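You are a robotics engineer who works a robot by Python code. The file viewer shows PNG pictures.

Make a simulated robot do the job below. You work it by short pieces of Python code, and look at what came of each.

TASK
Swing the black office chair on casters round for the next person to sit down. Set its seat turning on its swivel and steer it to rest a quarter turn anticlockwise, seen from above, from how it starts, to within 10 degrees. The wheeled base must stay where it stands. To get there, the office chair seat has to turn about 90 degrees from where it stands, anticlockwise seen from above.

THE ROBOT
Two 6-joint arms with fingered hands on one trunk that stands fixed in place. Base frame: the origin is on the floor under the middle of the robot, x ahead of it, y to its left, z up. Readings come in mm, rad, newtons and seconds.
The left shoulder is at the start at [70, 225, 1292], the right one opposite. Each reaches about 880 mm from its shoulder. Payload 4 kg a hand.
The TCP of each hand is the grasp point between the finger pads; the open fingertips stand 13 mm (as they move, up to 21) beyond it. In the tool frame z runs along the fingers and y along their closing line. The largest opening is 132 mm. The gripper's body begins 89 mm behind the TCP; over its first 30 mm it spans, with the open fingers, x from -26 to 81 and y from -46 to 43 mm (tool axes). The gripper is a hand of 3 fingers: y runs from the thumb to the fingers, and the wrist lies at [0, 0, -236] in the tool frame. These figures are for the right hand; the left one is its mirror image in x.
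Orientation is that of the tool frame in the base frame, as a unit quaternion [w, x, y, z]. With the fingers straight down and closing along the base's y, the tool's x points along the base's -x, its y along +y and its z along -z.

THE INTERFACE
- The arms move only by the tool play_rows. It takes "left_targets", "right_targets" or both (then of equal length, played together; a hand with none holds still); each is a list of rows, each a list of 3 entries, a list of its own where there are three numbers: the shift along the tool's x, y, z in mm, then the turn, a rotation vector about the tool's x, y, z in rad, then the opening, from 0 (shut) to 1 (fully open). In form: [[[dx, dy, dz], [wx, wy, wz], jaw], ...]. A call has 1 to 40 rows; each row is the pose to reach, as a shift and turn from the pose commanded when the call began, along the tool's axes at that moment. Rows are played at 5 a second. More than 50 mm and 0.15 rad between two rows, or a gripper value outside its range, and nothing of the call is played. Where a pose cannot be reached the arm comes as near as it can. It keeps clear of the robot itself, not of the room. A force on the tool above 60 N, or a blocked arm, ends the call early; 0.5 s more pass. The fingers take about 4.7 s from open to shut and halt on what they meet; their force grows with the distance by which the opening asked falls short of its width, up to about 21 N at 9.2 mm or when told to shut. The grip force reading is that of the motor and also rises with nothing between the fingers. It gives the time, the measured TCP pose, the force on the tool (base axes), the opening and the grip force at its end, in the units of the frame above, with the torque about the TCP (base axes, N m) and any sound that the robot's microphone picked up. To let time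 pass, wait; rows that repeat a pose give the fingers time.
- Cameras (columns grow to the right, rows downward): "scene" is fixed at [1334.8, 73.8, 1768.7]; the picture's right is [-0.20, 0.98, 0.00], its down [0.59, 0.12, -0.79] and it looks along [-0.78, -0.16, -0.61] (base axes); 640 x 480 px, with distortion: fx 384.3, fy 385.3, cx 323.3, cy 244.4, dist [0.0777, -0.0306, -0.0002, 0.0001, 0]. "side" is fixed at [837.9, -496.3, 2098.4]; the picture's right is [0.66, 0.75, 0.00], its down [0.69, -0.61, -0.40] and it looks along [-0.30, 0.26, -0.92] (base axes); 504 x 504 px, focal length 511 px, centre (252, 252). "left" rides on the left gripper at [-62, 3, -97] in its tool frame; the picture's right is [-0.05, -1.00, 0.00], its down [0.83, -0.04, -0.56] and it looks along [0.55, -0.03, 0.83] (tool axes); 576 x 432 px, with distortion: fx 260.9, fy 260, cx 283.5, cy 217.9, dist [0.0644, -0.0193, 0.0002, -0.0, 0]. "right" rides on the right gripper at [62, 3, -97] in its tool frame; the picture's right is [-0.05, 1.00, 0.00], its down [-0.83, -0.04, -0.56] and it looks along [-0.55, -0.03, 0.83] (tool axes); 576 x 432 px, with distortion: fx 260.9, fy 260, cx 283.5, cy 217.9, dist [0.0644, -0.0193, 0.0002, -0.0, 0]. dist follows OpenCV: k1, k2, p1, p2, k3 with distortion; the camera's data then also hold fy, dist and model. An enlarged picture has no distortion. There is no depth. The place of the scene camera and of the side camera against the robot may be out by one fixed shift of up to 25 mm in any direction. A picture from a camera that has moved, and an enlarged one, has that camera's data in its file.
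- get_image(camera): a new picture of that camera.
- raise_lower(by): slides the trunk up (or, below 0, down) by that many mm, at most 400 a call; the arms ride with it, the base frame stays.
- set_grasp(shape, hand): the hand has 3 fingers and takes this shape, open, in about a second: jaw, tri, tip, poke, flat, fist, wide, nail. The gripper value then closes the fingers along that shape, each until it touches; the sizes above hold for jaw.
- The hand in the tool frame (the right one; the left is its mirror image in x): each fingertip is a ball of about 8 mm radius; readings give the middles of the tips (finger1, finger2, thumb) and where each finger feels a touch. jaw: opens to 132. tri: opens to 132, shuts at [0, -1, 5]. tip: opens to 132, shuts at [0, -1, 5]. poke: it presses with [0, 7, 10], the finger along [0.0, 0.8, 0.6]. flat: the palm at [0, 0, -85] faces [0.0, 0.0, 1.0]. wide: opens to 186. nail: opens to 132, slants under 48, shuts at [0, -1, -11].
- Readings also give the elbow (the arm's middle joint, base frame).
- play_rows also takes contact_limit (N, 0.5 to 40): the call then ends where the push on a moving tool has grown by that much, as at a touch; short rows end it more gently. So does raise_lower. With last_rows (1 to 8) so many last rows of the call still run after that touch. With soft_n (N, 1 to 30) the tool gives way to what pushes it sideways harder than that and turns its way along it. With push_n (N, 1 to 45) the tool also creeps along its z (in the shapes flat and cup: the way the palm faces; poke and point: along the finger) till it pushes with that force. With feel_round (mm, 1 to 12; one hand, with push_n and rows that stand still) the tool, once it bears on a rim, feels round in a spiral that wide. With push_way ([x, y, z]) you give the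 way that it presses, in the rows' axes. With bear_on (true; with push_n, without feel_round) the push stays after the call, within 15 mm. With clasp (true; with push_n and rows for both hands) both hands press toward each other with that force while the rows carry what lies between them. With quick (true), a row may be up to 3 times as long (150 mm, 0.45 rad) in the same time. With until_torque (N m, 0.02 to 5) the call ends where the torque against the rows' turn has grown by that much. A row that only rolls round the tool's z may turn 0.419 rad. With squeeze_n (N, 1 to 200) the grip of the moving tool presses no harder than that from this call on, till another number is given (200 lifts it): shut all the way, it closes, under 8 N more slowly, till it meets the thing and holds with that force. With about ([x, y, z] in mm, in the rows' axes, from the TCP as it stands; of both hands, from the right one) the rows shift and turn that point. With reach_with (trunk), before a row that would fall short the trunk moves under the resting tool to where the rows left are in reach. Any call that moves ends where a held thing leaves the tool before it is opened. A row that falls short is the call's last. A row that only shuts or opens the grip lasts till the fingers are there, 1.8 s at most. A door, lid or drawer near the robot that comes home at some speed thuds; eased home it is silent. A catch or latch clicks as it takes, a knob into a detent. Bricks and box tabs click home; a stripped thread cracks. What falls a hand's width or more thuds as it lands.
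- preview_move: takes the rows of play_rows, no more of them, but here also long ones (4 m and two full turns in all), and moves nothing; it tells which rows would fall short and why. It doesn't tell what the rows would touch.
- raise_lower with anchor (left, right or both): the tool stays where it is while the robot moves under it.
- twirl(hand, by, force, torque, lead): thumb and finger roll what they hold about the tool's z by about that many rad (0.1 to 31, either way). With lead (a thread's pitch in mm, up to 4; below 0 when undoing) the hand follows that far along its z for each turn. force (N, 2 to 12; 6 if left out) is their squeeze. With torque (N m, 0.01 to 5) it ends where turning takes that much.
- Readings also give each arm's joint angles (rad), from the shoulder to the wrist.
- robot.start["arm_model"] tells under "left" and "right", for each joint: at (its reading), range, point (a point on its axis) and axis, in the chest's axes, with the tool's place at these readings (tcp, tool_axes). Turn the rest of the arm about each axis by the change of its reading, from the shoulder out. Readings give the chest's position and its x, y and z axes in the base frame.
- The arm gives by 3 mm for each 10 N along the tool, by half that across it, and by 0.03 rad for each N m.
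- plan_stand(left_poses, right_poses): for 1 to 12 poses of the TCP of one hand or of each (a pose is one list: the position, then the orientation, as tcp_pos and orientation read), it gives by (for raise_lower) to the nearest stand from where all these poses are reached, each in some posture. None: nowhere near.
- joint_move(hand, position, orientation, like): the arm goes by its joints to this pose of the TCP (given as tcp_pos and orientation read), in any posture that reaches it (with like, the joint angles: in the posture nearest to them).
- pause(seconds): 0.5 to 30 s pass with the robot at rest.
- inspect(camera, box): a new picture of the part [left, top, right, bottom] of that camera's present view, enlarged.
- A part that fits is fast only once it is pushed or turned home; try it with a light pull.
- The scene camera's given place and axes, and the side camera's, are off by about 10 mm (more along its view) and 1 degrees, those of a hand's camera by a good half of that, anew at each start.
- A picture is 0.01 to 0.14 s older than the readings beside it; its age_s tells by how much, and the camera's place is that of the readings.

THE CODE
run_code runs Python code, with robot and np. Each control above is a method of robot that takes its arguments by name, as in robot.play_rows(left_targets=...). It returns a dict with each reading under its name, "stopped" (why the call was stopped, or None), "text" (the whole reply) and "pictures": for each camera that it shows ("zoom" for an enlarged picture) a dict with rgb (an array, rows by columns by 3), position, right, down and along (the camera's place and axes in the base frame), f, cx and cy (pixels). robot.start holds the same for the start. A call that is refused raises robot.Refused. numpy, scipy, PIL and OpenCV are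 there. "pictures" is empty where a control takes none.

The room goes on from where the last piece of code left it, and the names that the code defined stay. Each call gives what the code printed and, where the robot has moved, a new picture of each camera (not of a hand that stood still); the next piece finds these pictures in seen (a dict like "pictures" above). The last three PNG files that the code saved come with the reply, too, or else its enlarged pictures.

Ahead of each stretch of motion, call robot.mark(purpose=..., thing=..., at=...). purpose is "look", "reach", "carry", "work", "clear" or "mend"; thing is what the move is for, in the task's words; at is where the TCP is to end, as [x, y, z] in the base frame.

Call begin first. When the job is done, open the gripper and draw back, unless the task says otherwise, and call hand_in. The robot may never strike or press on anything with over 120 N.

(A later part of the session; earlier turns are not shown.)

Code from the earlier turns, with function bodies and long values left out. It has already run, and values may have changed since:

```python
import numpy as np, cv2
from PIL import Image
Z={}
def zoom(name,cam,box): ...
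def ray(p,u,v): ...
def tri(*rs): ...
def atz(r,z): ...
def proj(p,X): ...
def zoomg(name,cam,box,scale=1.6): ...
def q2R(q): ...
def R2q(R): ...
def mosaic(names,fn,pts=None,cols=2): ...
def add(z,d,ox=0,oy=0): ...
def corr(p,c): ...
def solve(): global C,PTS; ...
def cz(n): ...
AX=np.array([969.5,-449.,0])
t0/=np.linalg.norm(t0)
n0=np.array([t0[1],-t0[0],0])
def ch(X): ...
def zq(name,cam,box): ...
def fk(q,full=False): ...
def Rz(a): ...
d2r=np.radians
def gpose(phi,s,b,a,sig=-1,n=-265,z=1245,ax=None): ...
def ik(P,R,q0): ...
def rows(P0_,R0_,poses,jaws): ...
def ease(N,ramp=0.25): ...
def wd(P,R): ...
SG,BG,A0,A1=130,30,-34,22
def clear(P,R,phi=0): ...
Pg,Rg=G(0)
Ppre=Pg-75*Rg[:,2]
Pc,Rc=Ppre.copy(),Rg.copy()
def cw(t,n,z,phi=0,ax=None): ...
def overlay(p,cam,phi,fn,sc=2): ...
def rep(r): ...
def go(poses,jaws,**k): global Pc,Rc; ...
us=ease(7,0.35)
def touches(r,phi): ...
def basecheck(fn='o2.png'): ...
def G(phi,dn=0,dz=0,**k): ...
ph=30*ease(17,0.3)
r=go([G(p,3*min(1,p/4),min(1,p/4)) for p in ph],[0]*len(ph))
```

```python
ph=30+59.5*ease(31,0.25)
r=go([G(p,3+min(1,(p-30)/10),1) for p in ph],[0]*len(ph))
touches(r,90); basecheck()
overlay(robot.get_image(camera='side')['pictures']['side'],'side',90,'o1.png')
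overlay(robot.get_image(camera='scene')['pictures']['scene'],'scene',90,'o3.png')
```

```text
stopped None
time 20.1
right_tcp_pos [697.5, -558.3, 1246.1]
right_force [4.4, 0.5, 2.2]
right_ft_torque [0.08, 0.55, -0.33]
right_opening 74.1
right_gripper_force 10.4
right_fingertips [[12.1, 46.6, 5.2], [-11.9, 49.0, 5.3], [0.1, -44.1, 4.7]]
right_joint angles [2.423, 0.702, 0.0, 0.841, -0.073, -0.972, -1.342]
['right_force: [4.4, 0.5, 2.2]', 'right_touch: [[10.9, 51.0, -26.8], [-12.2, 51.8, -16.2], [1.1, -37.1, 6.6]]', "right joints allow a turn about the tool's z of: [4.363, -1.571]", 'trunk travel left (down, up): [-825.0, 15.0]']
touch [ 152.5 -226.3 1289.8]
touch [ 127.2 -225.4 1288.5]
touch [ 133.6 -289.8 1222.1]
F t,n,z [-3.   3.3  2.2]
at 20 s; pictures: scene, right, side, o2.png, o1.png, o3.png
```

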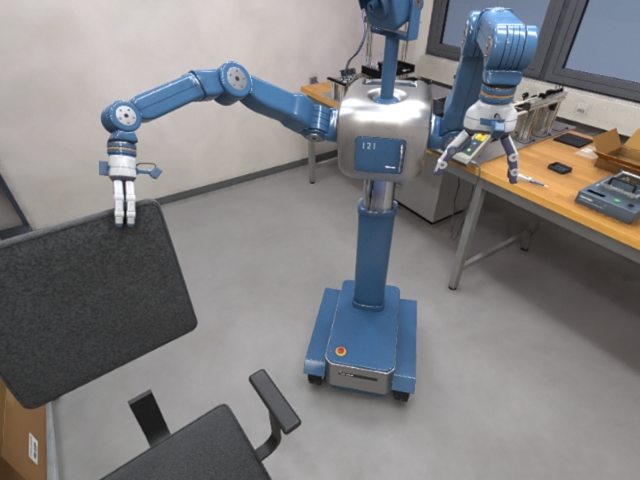

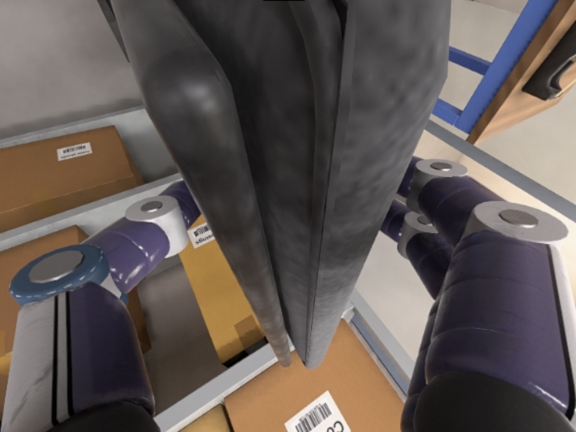

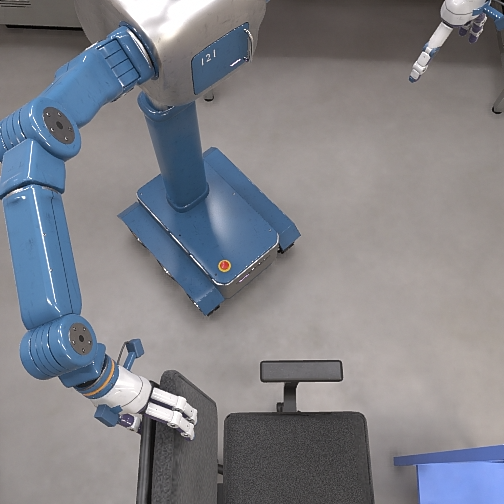

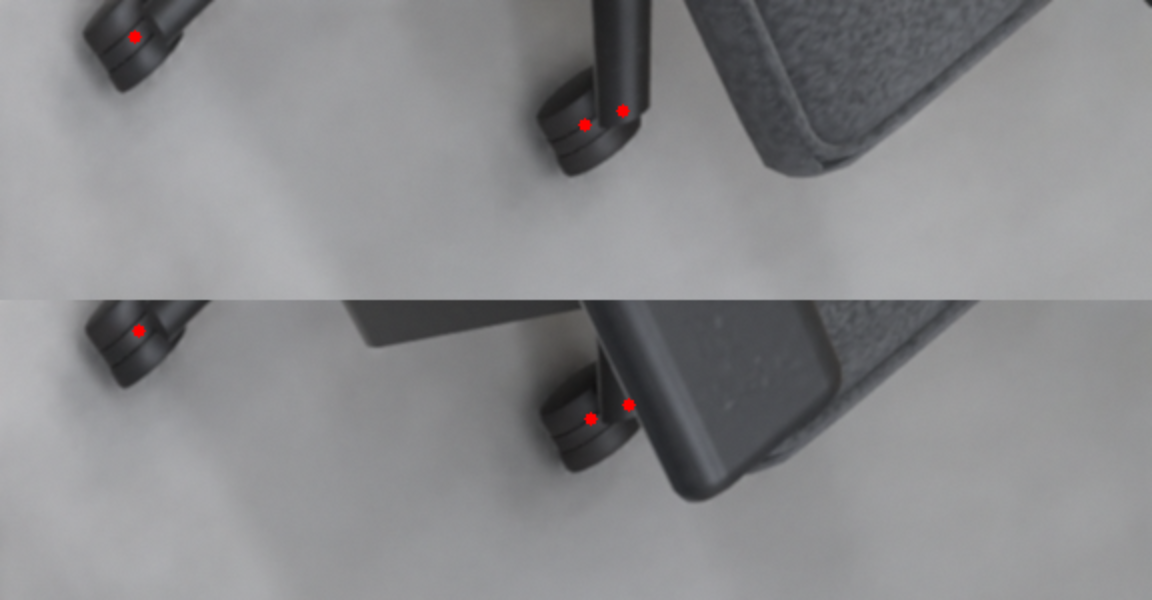

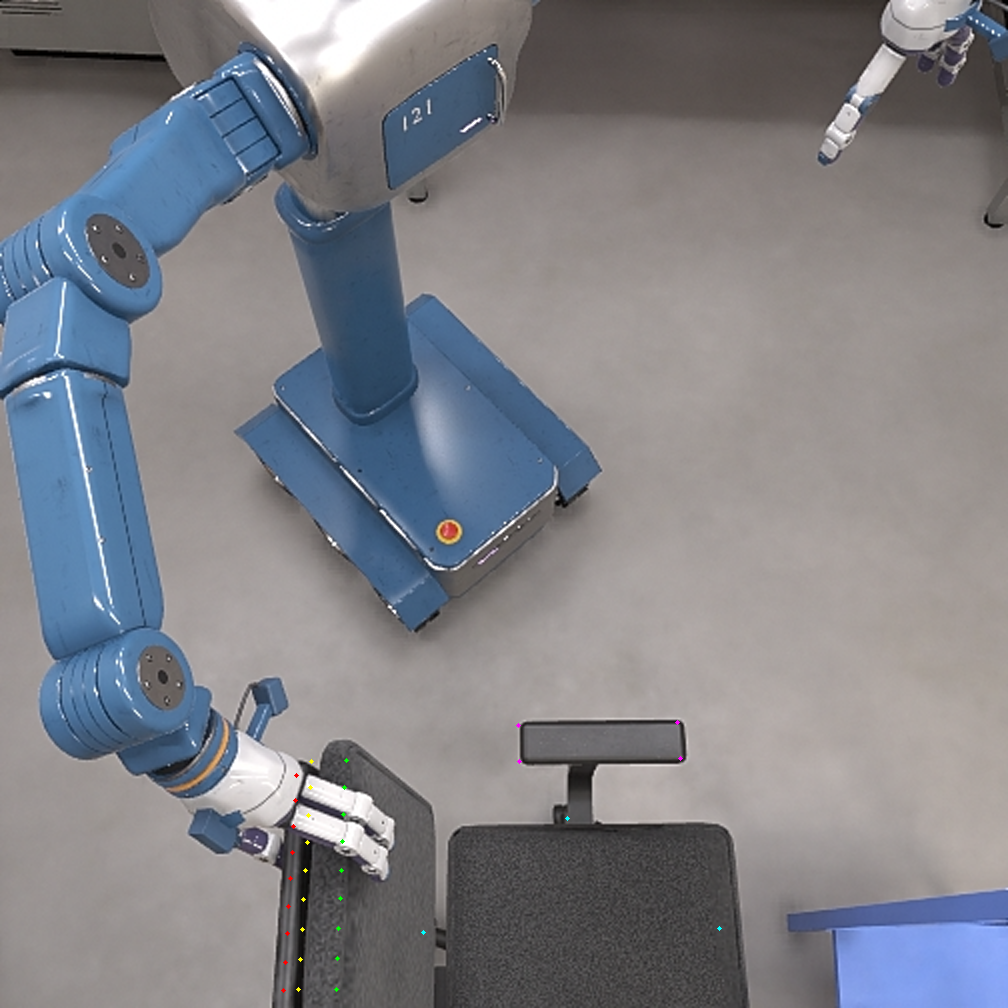

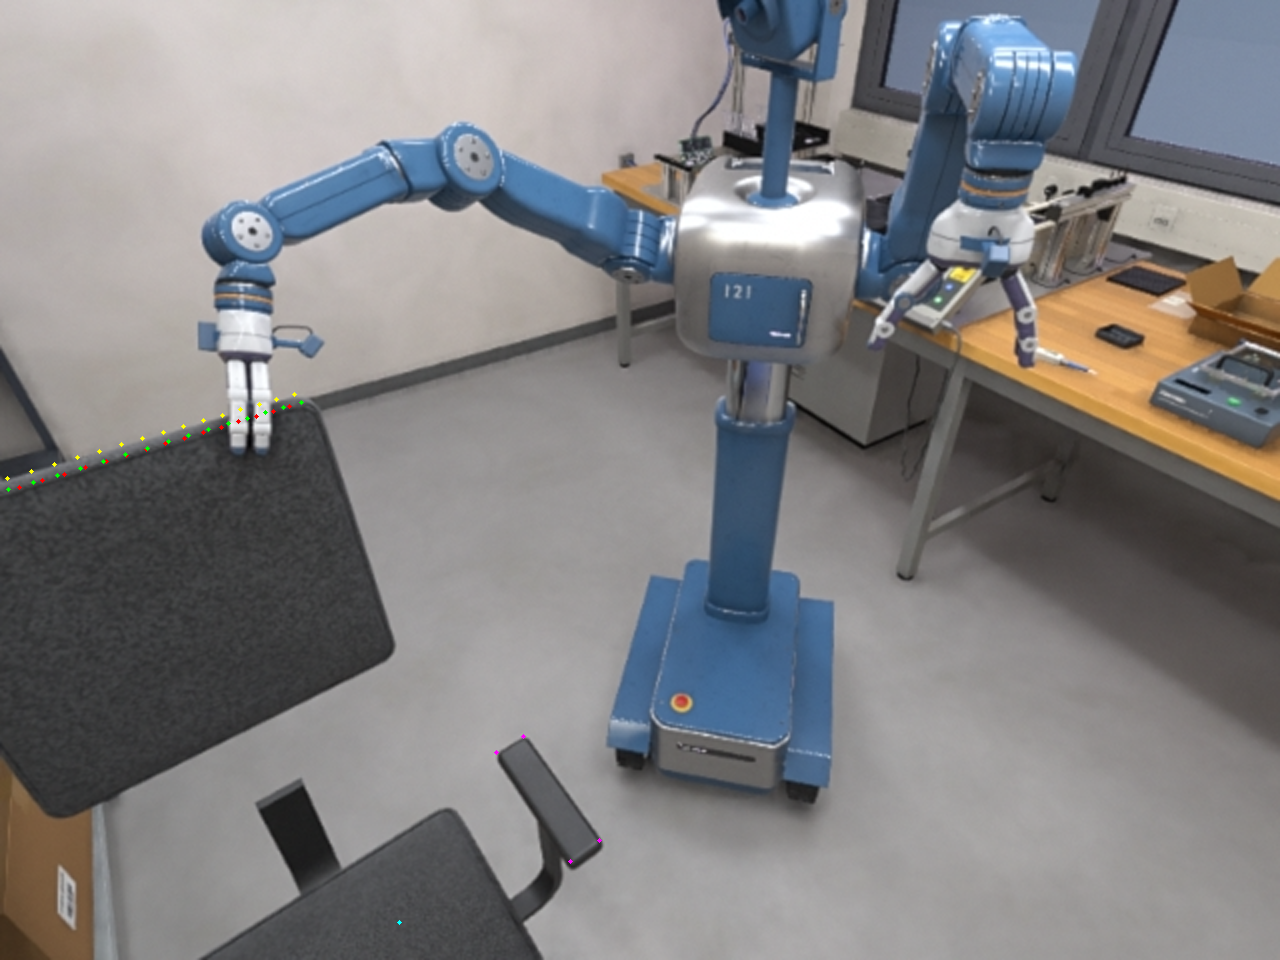

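```python
Pend=Pc-130*Rc[:,2]+np.array([-25,10,30])
robot.mark(purpose='clear',thing='office chair back',at=[float(v) for v in Pend])
zq('e0','side',[240,340,360,420])
r=go([(Pc,Rc)],[1])
zq('e1','side',[240,340,360,420])
mosaic(['e0','e1'],'m1.png')
```

```text
stopped None
time 21.9
right_tcp_pos [696.6, -558.0, 1245.2]
right_force [0.0, 0.1, -0.5]
right_ft_torque [-0.02, 0.0, 0.0]
right_opening 131.7
right_gripper_force 0.1
right_fingertips [[11.9, 74.1, 4.8], [-11.7, 73.4, 5.0], [1.1, -74.3, 3.8]]
right_joint angles [2.424, 0.702, 0.0, 0.845, -0.075, -0.97, -1.342]
['right_force: [0.0, 0.1, -0.5]', 'right_mean force: [1.62, 0.3, 0.58]', "right joints allow a turn about the tool's z of: [4.363, -1.571]", 'trunk travel left (down, up): [-825.0, 15.0]']
at 22 s; pictures: scene, right, side, m1.png
```

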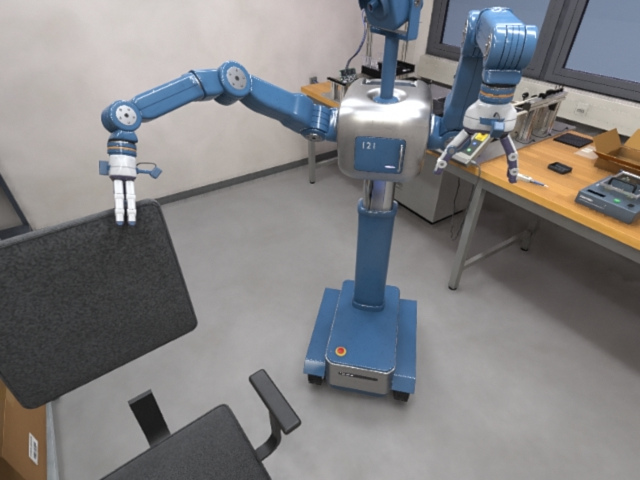

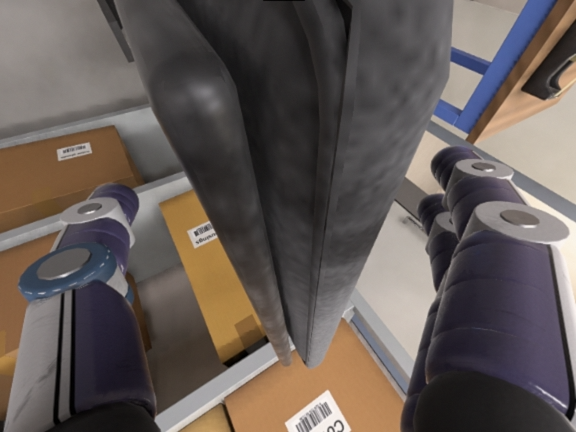

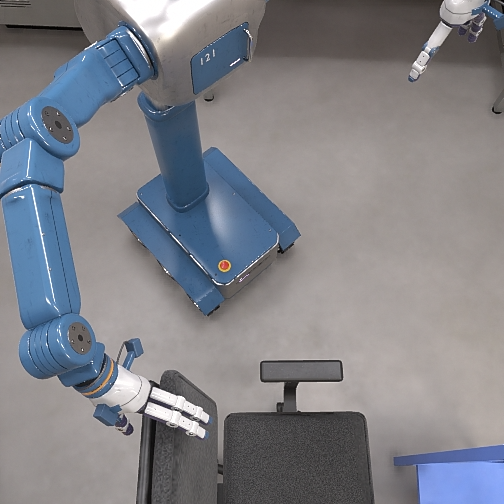

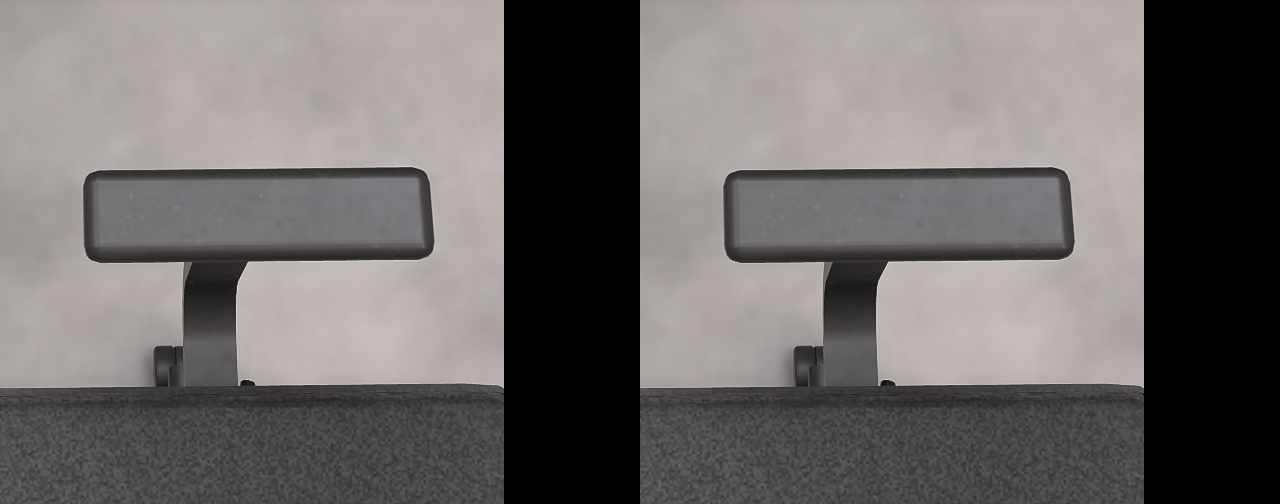

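```python
Pa=Pc.copy(); Pb=Pa-100*Rc[:,2]+np.array([0,0,15]); Pend=Pa+np.array([-165,25,150])
pa=[((1-u)**2*Pa+2*u*(1-u)*Pb+u*u*Pend,Rc) for u in ease(10,0.3)]
print([clear(*p,89.3).min() for p in pa])
tx=robot.preview_move(right_targets=rows(Pc,Rc,pa,[1]*10))['text'];print(tx)
if tx.startswith('every row') and min(clear(*p,89.3).min() for p in pa)>20:
    robot.mark(purpose='clear',thing='office chair back',at=[float(v) for v in Pend])
    r=go(pa,[1]*10)
zq('e2','side',[240,340,360,420]); mosaic(['e1','e2'],'m1.png')
a=atz(ray(cz('e2'),100,171),663);b=atz(ray(cz('e2'),412,167.5),663);d=b-a
print('turn',np.degrees(np.arctan2(d[1],d[0])-np.arctan2(n0[1],n0[0])))
basecheck()
overlay(robot.get_image(camera='side')['pictures']['side'],'side',89.3,'o1.png')
```

```text
[np.float64(28.0), np.float64(31.0), np.float64(33.0), np.float64(47.0), np.float64(65.0), np.float64(83.0), np.float64(102.0), np.float64(122.0), np.float64(138.0), np.float64(143.0)]
right hand would fall short: row 8, 9, 10 (row 8: joint 1 at its end (1 is at the shoulder); short by 18.0 mm and 0.0 rad; the last pose is in reach with the trunk moved by -100.0 mm; with reach_with the robot looks for a place from which the rows are in reach)
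right fingertips at the last pose, as now bent (base frame): [[571.0, -476.0, 1425.0], [585.0, -494.0, 1432.0], [492.0, -582.0, 1355.0]]
turn 89.68228381376295
at 22 s; pictures: scene, side, m1.png, o2.png, o1.png
```

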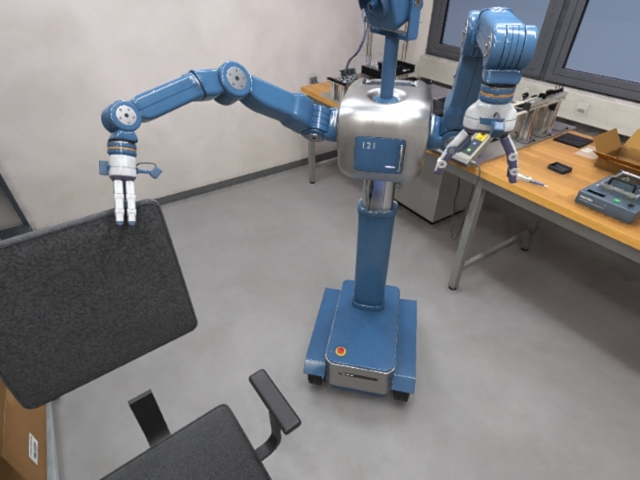

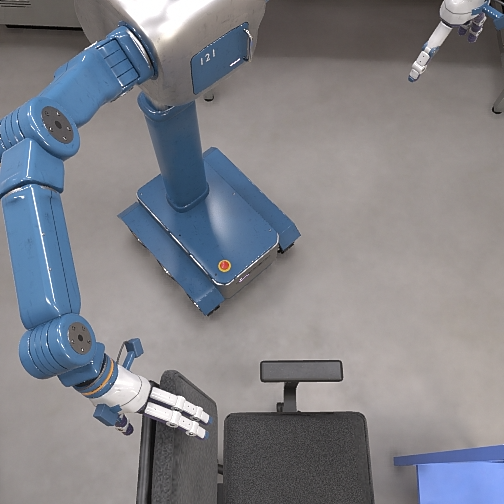

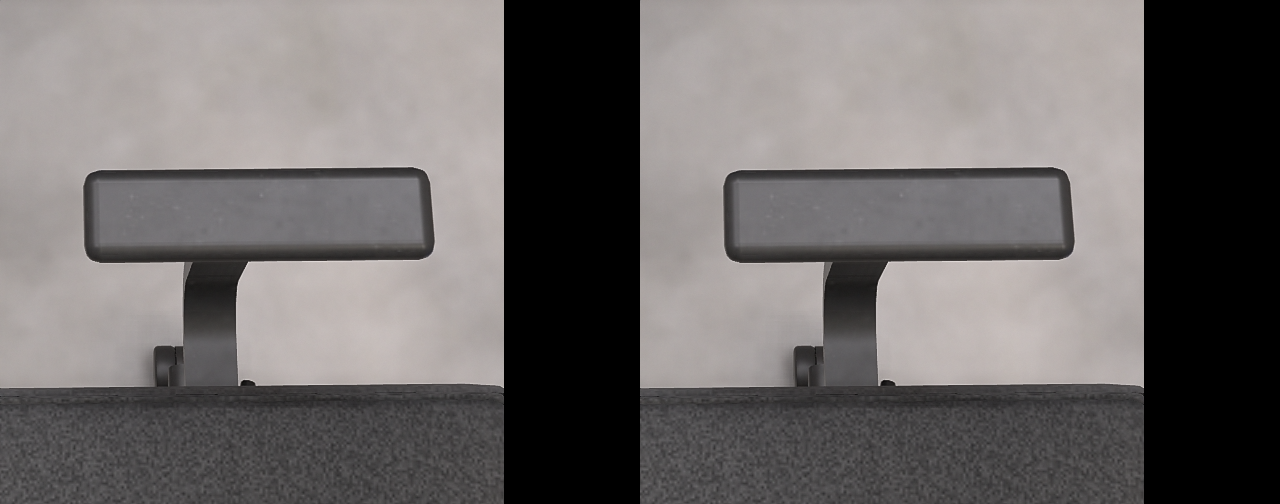

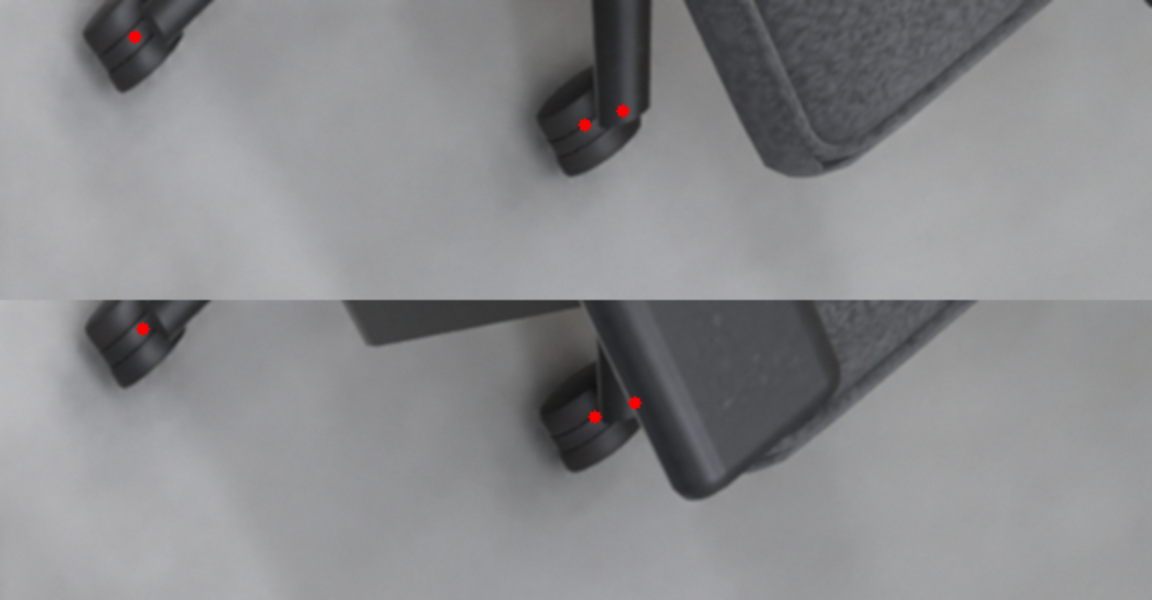

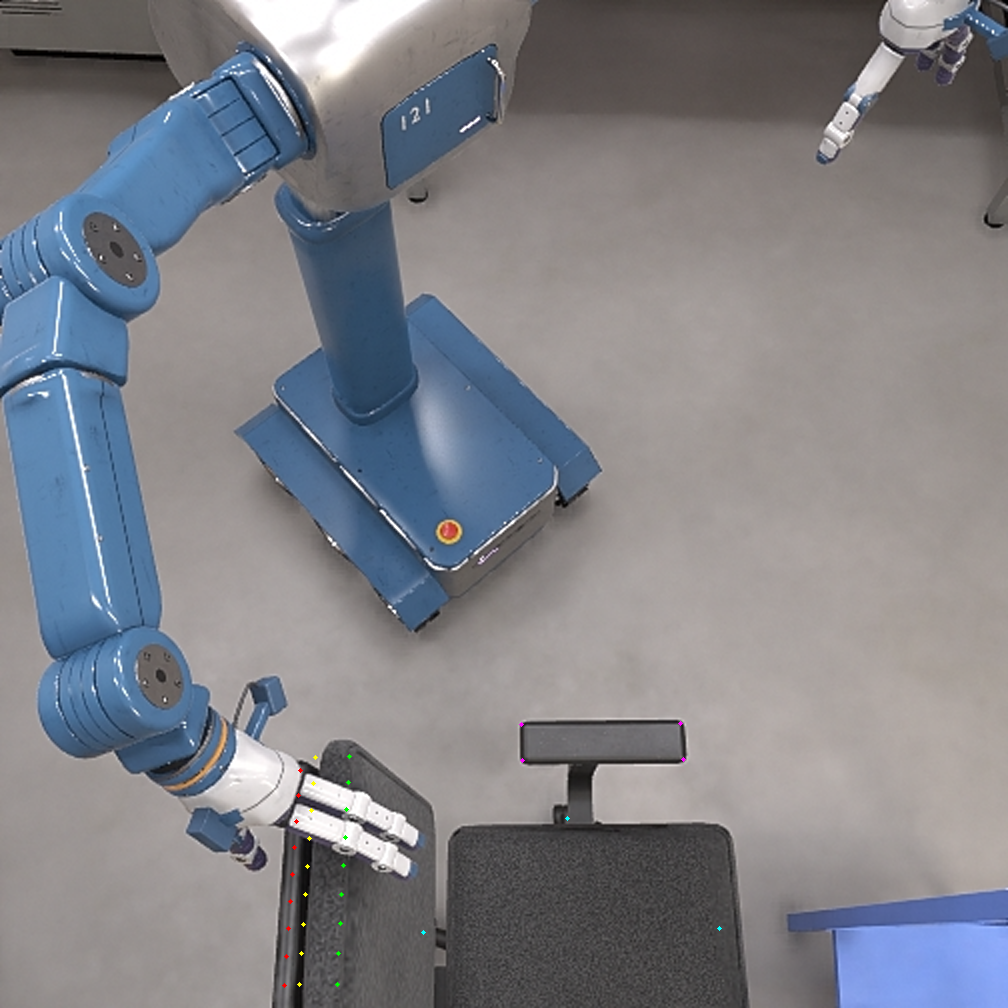

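```python
best=[]
q0=np.array(r['right_joint angles'])
for dx in (-60,-80,-100,-120):
  for dy in (-40,-20,0,20):
    for dz in (130,160,190):
        P=Pa+np.array([dx,dy,dz]);q,e=ik(P,Rc,q0)
        if e<0.5 and q[0]<2.9 and wd(P,Rc)<612: best.append((clear(P,Rc,89.5).min(),dx,dy,dz,round(q[0],2),wd(P,Rc)))
best.sort(reverse=True);print(best[:5])
for bb in best[:6]:
    Pend=Pa+np.array(bb[1:4]); Pb=Pa-80*Rc[:,2]
    pa=[((1-u)**2*Pa+2*u*(1-u)*Pb+u*u*Pend,Rc) for u in ease(9,0.3)]
    tx=robot.preview_move(right_targets=rows(Pc,Rc,pa,[1]*9))['text'];print(bb,tx,[float(clear(*p,89.5).min()) for p in pa])
    if tx.startswith('every row') and min(clear(*p,89.5).min() for p in pa)>20 and bb[0]>=80:
        robot.mark(purpose='clear',thing='office chair back',at=[float(v) for v in Pend])
        r=go(pa,[1]*9);break
zq('e2','side',[240,340,360,420]); mosaic(['e1','e2'],'m1.png'); basecheck()
```

```text
[(np.float64(141.0), -120, -40, 160, np.float64(2.87), 609), (np.float64(139.0), -100, -20, 160, np.float64(2.83), 608), (np.float64(135.0), -100, 20, 190, np.float64(2.89), 600), (np.float64(127.0), -100, 0, 160, np.float64(2.89), 596), (np.float64(116.0), -80, 0, 160, np.float64(2.78), 608)]
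(np.float64(141.0), -120, -40, 160, np.float64(2.87), 609) every row is in reach
right fingertips at the last pose, as now bent (base frame): [[616.0, -541.0, 1435.0], [630.0, -559.0, 1443.0], [537.0, -647.0, 1365.0]] [27.0, 30.0, 29.0, 41.0, 63.0, 87.0, 112.0, 133.0, 141.0]
stopped None
time 24.1
right_tcp_pos [578.5, -598.4, 1406.0]
right_force [-0.2, -0.5, -0.2]
right_ft_torque [0.0, 0.02, 0.03]
right_opening 131.6
right_gripper_force 0.0
right_fingertips [[11.9, 74.1, 4.8], [-11.7, 73.4, 5.0], [1.1, -74.3, 3.8]]
right_joint angles [2.876, 0.796, 0.0, 0.838, -0.386, -1.319, -1.267]
['right_force: [-0.2, -0.5, -0.2]', "right joints allow a turn about the tool's z of: [4.189, -1.571]", 'trunk travel left (down, up): [-825.0, 15.0]']
at 24 s; pictures: scene, right, side, m1.png, o2.png
```

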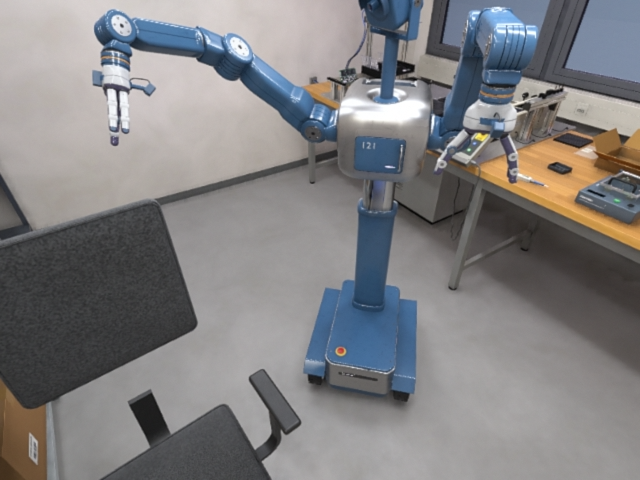

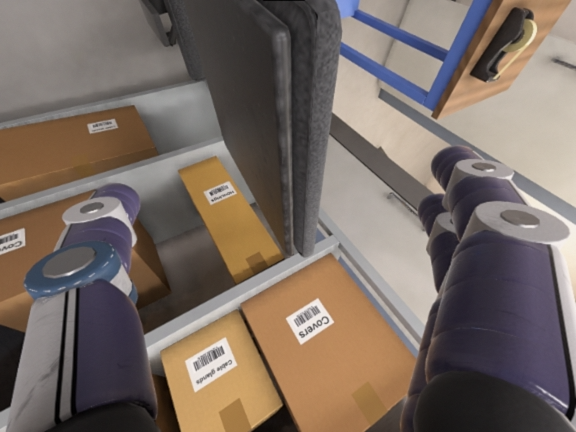

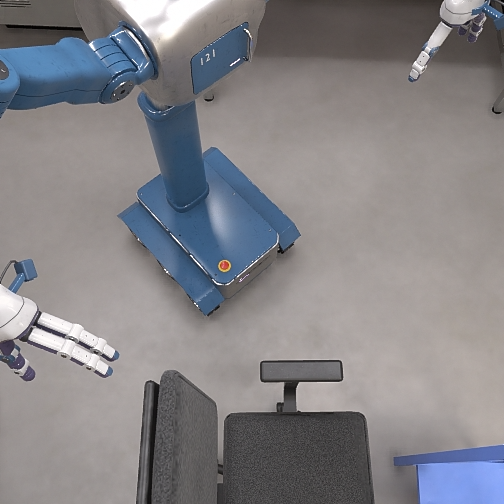

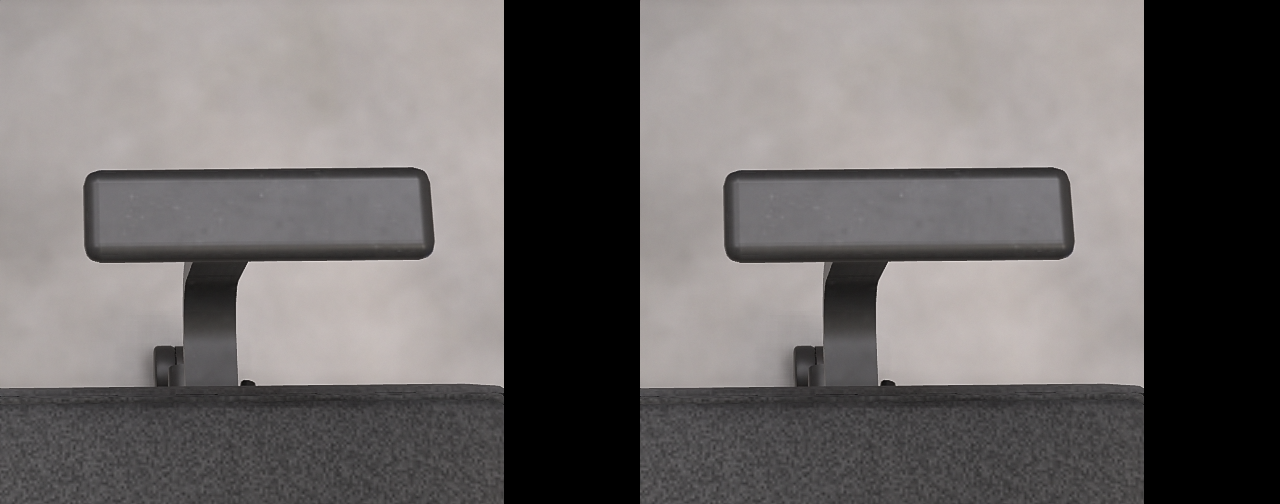

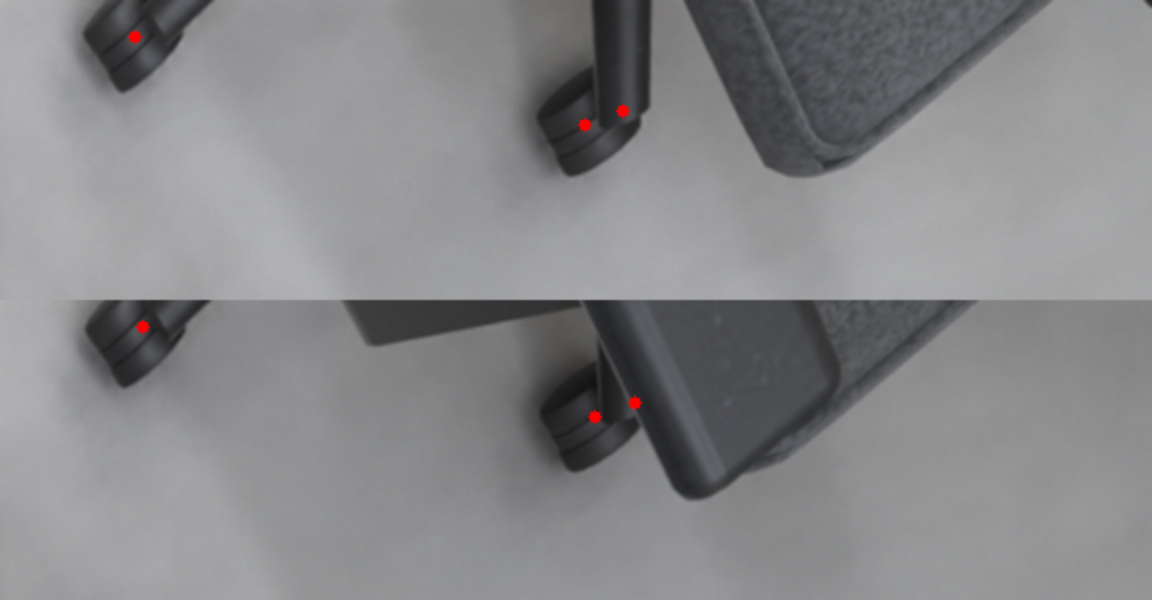

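Request:
hand_in()

```text
Handed in.
```

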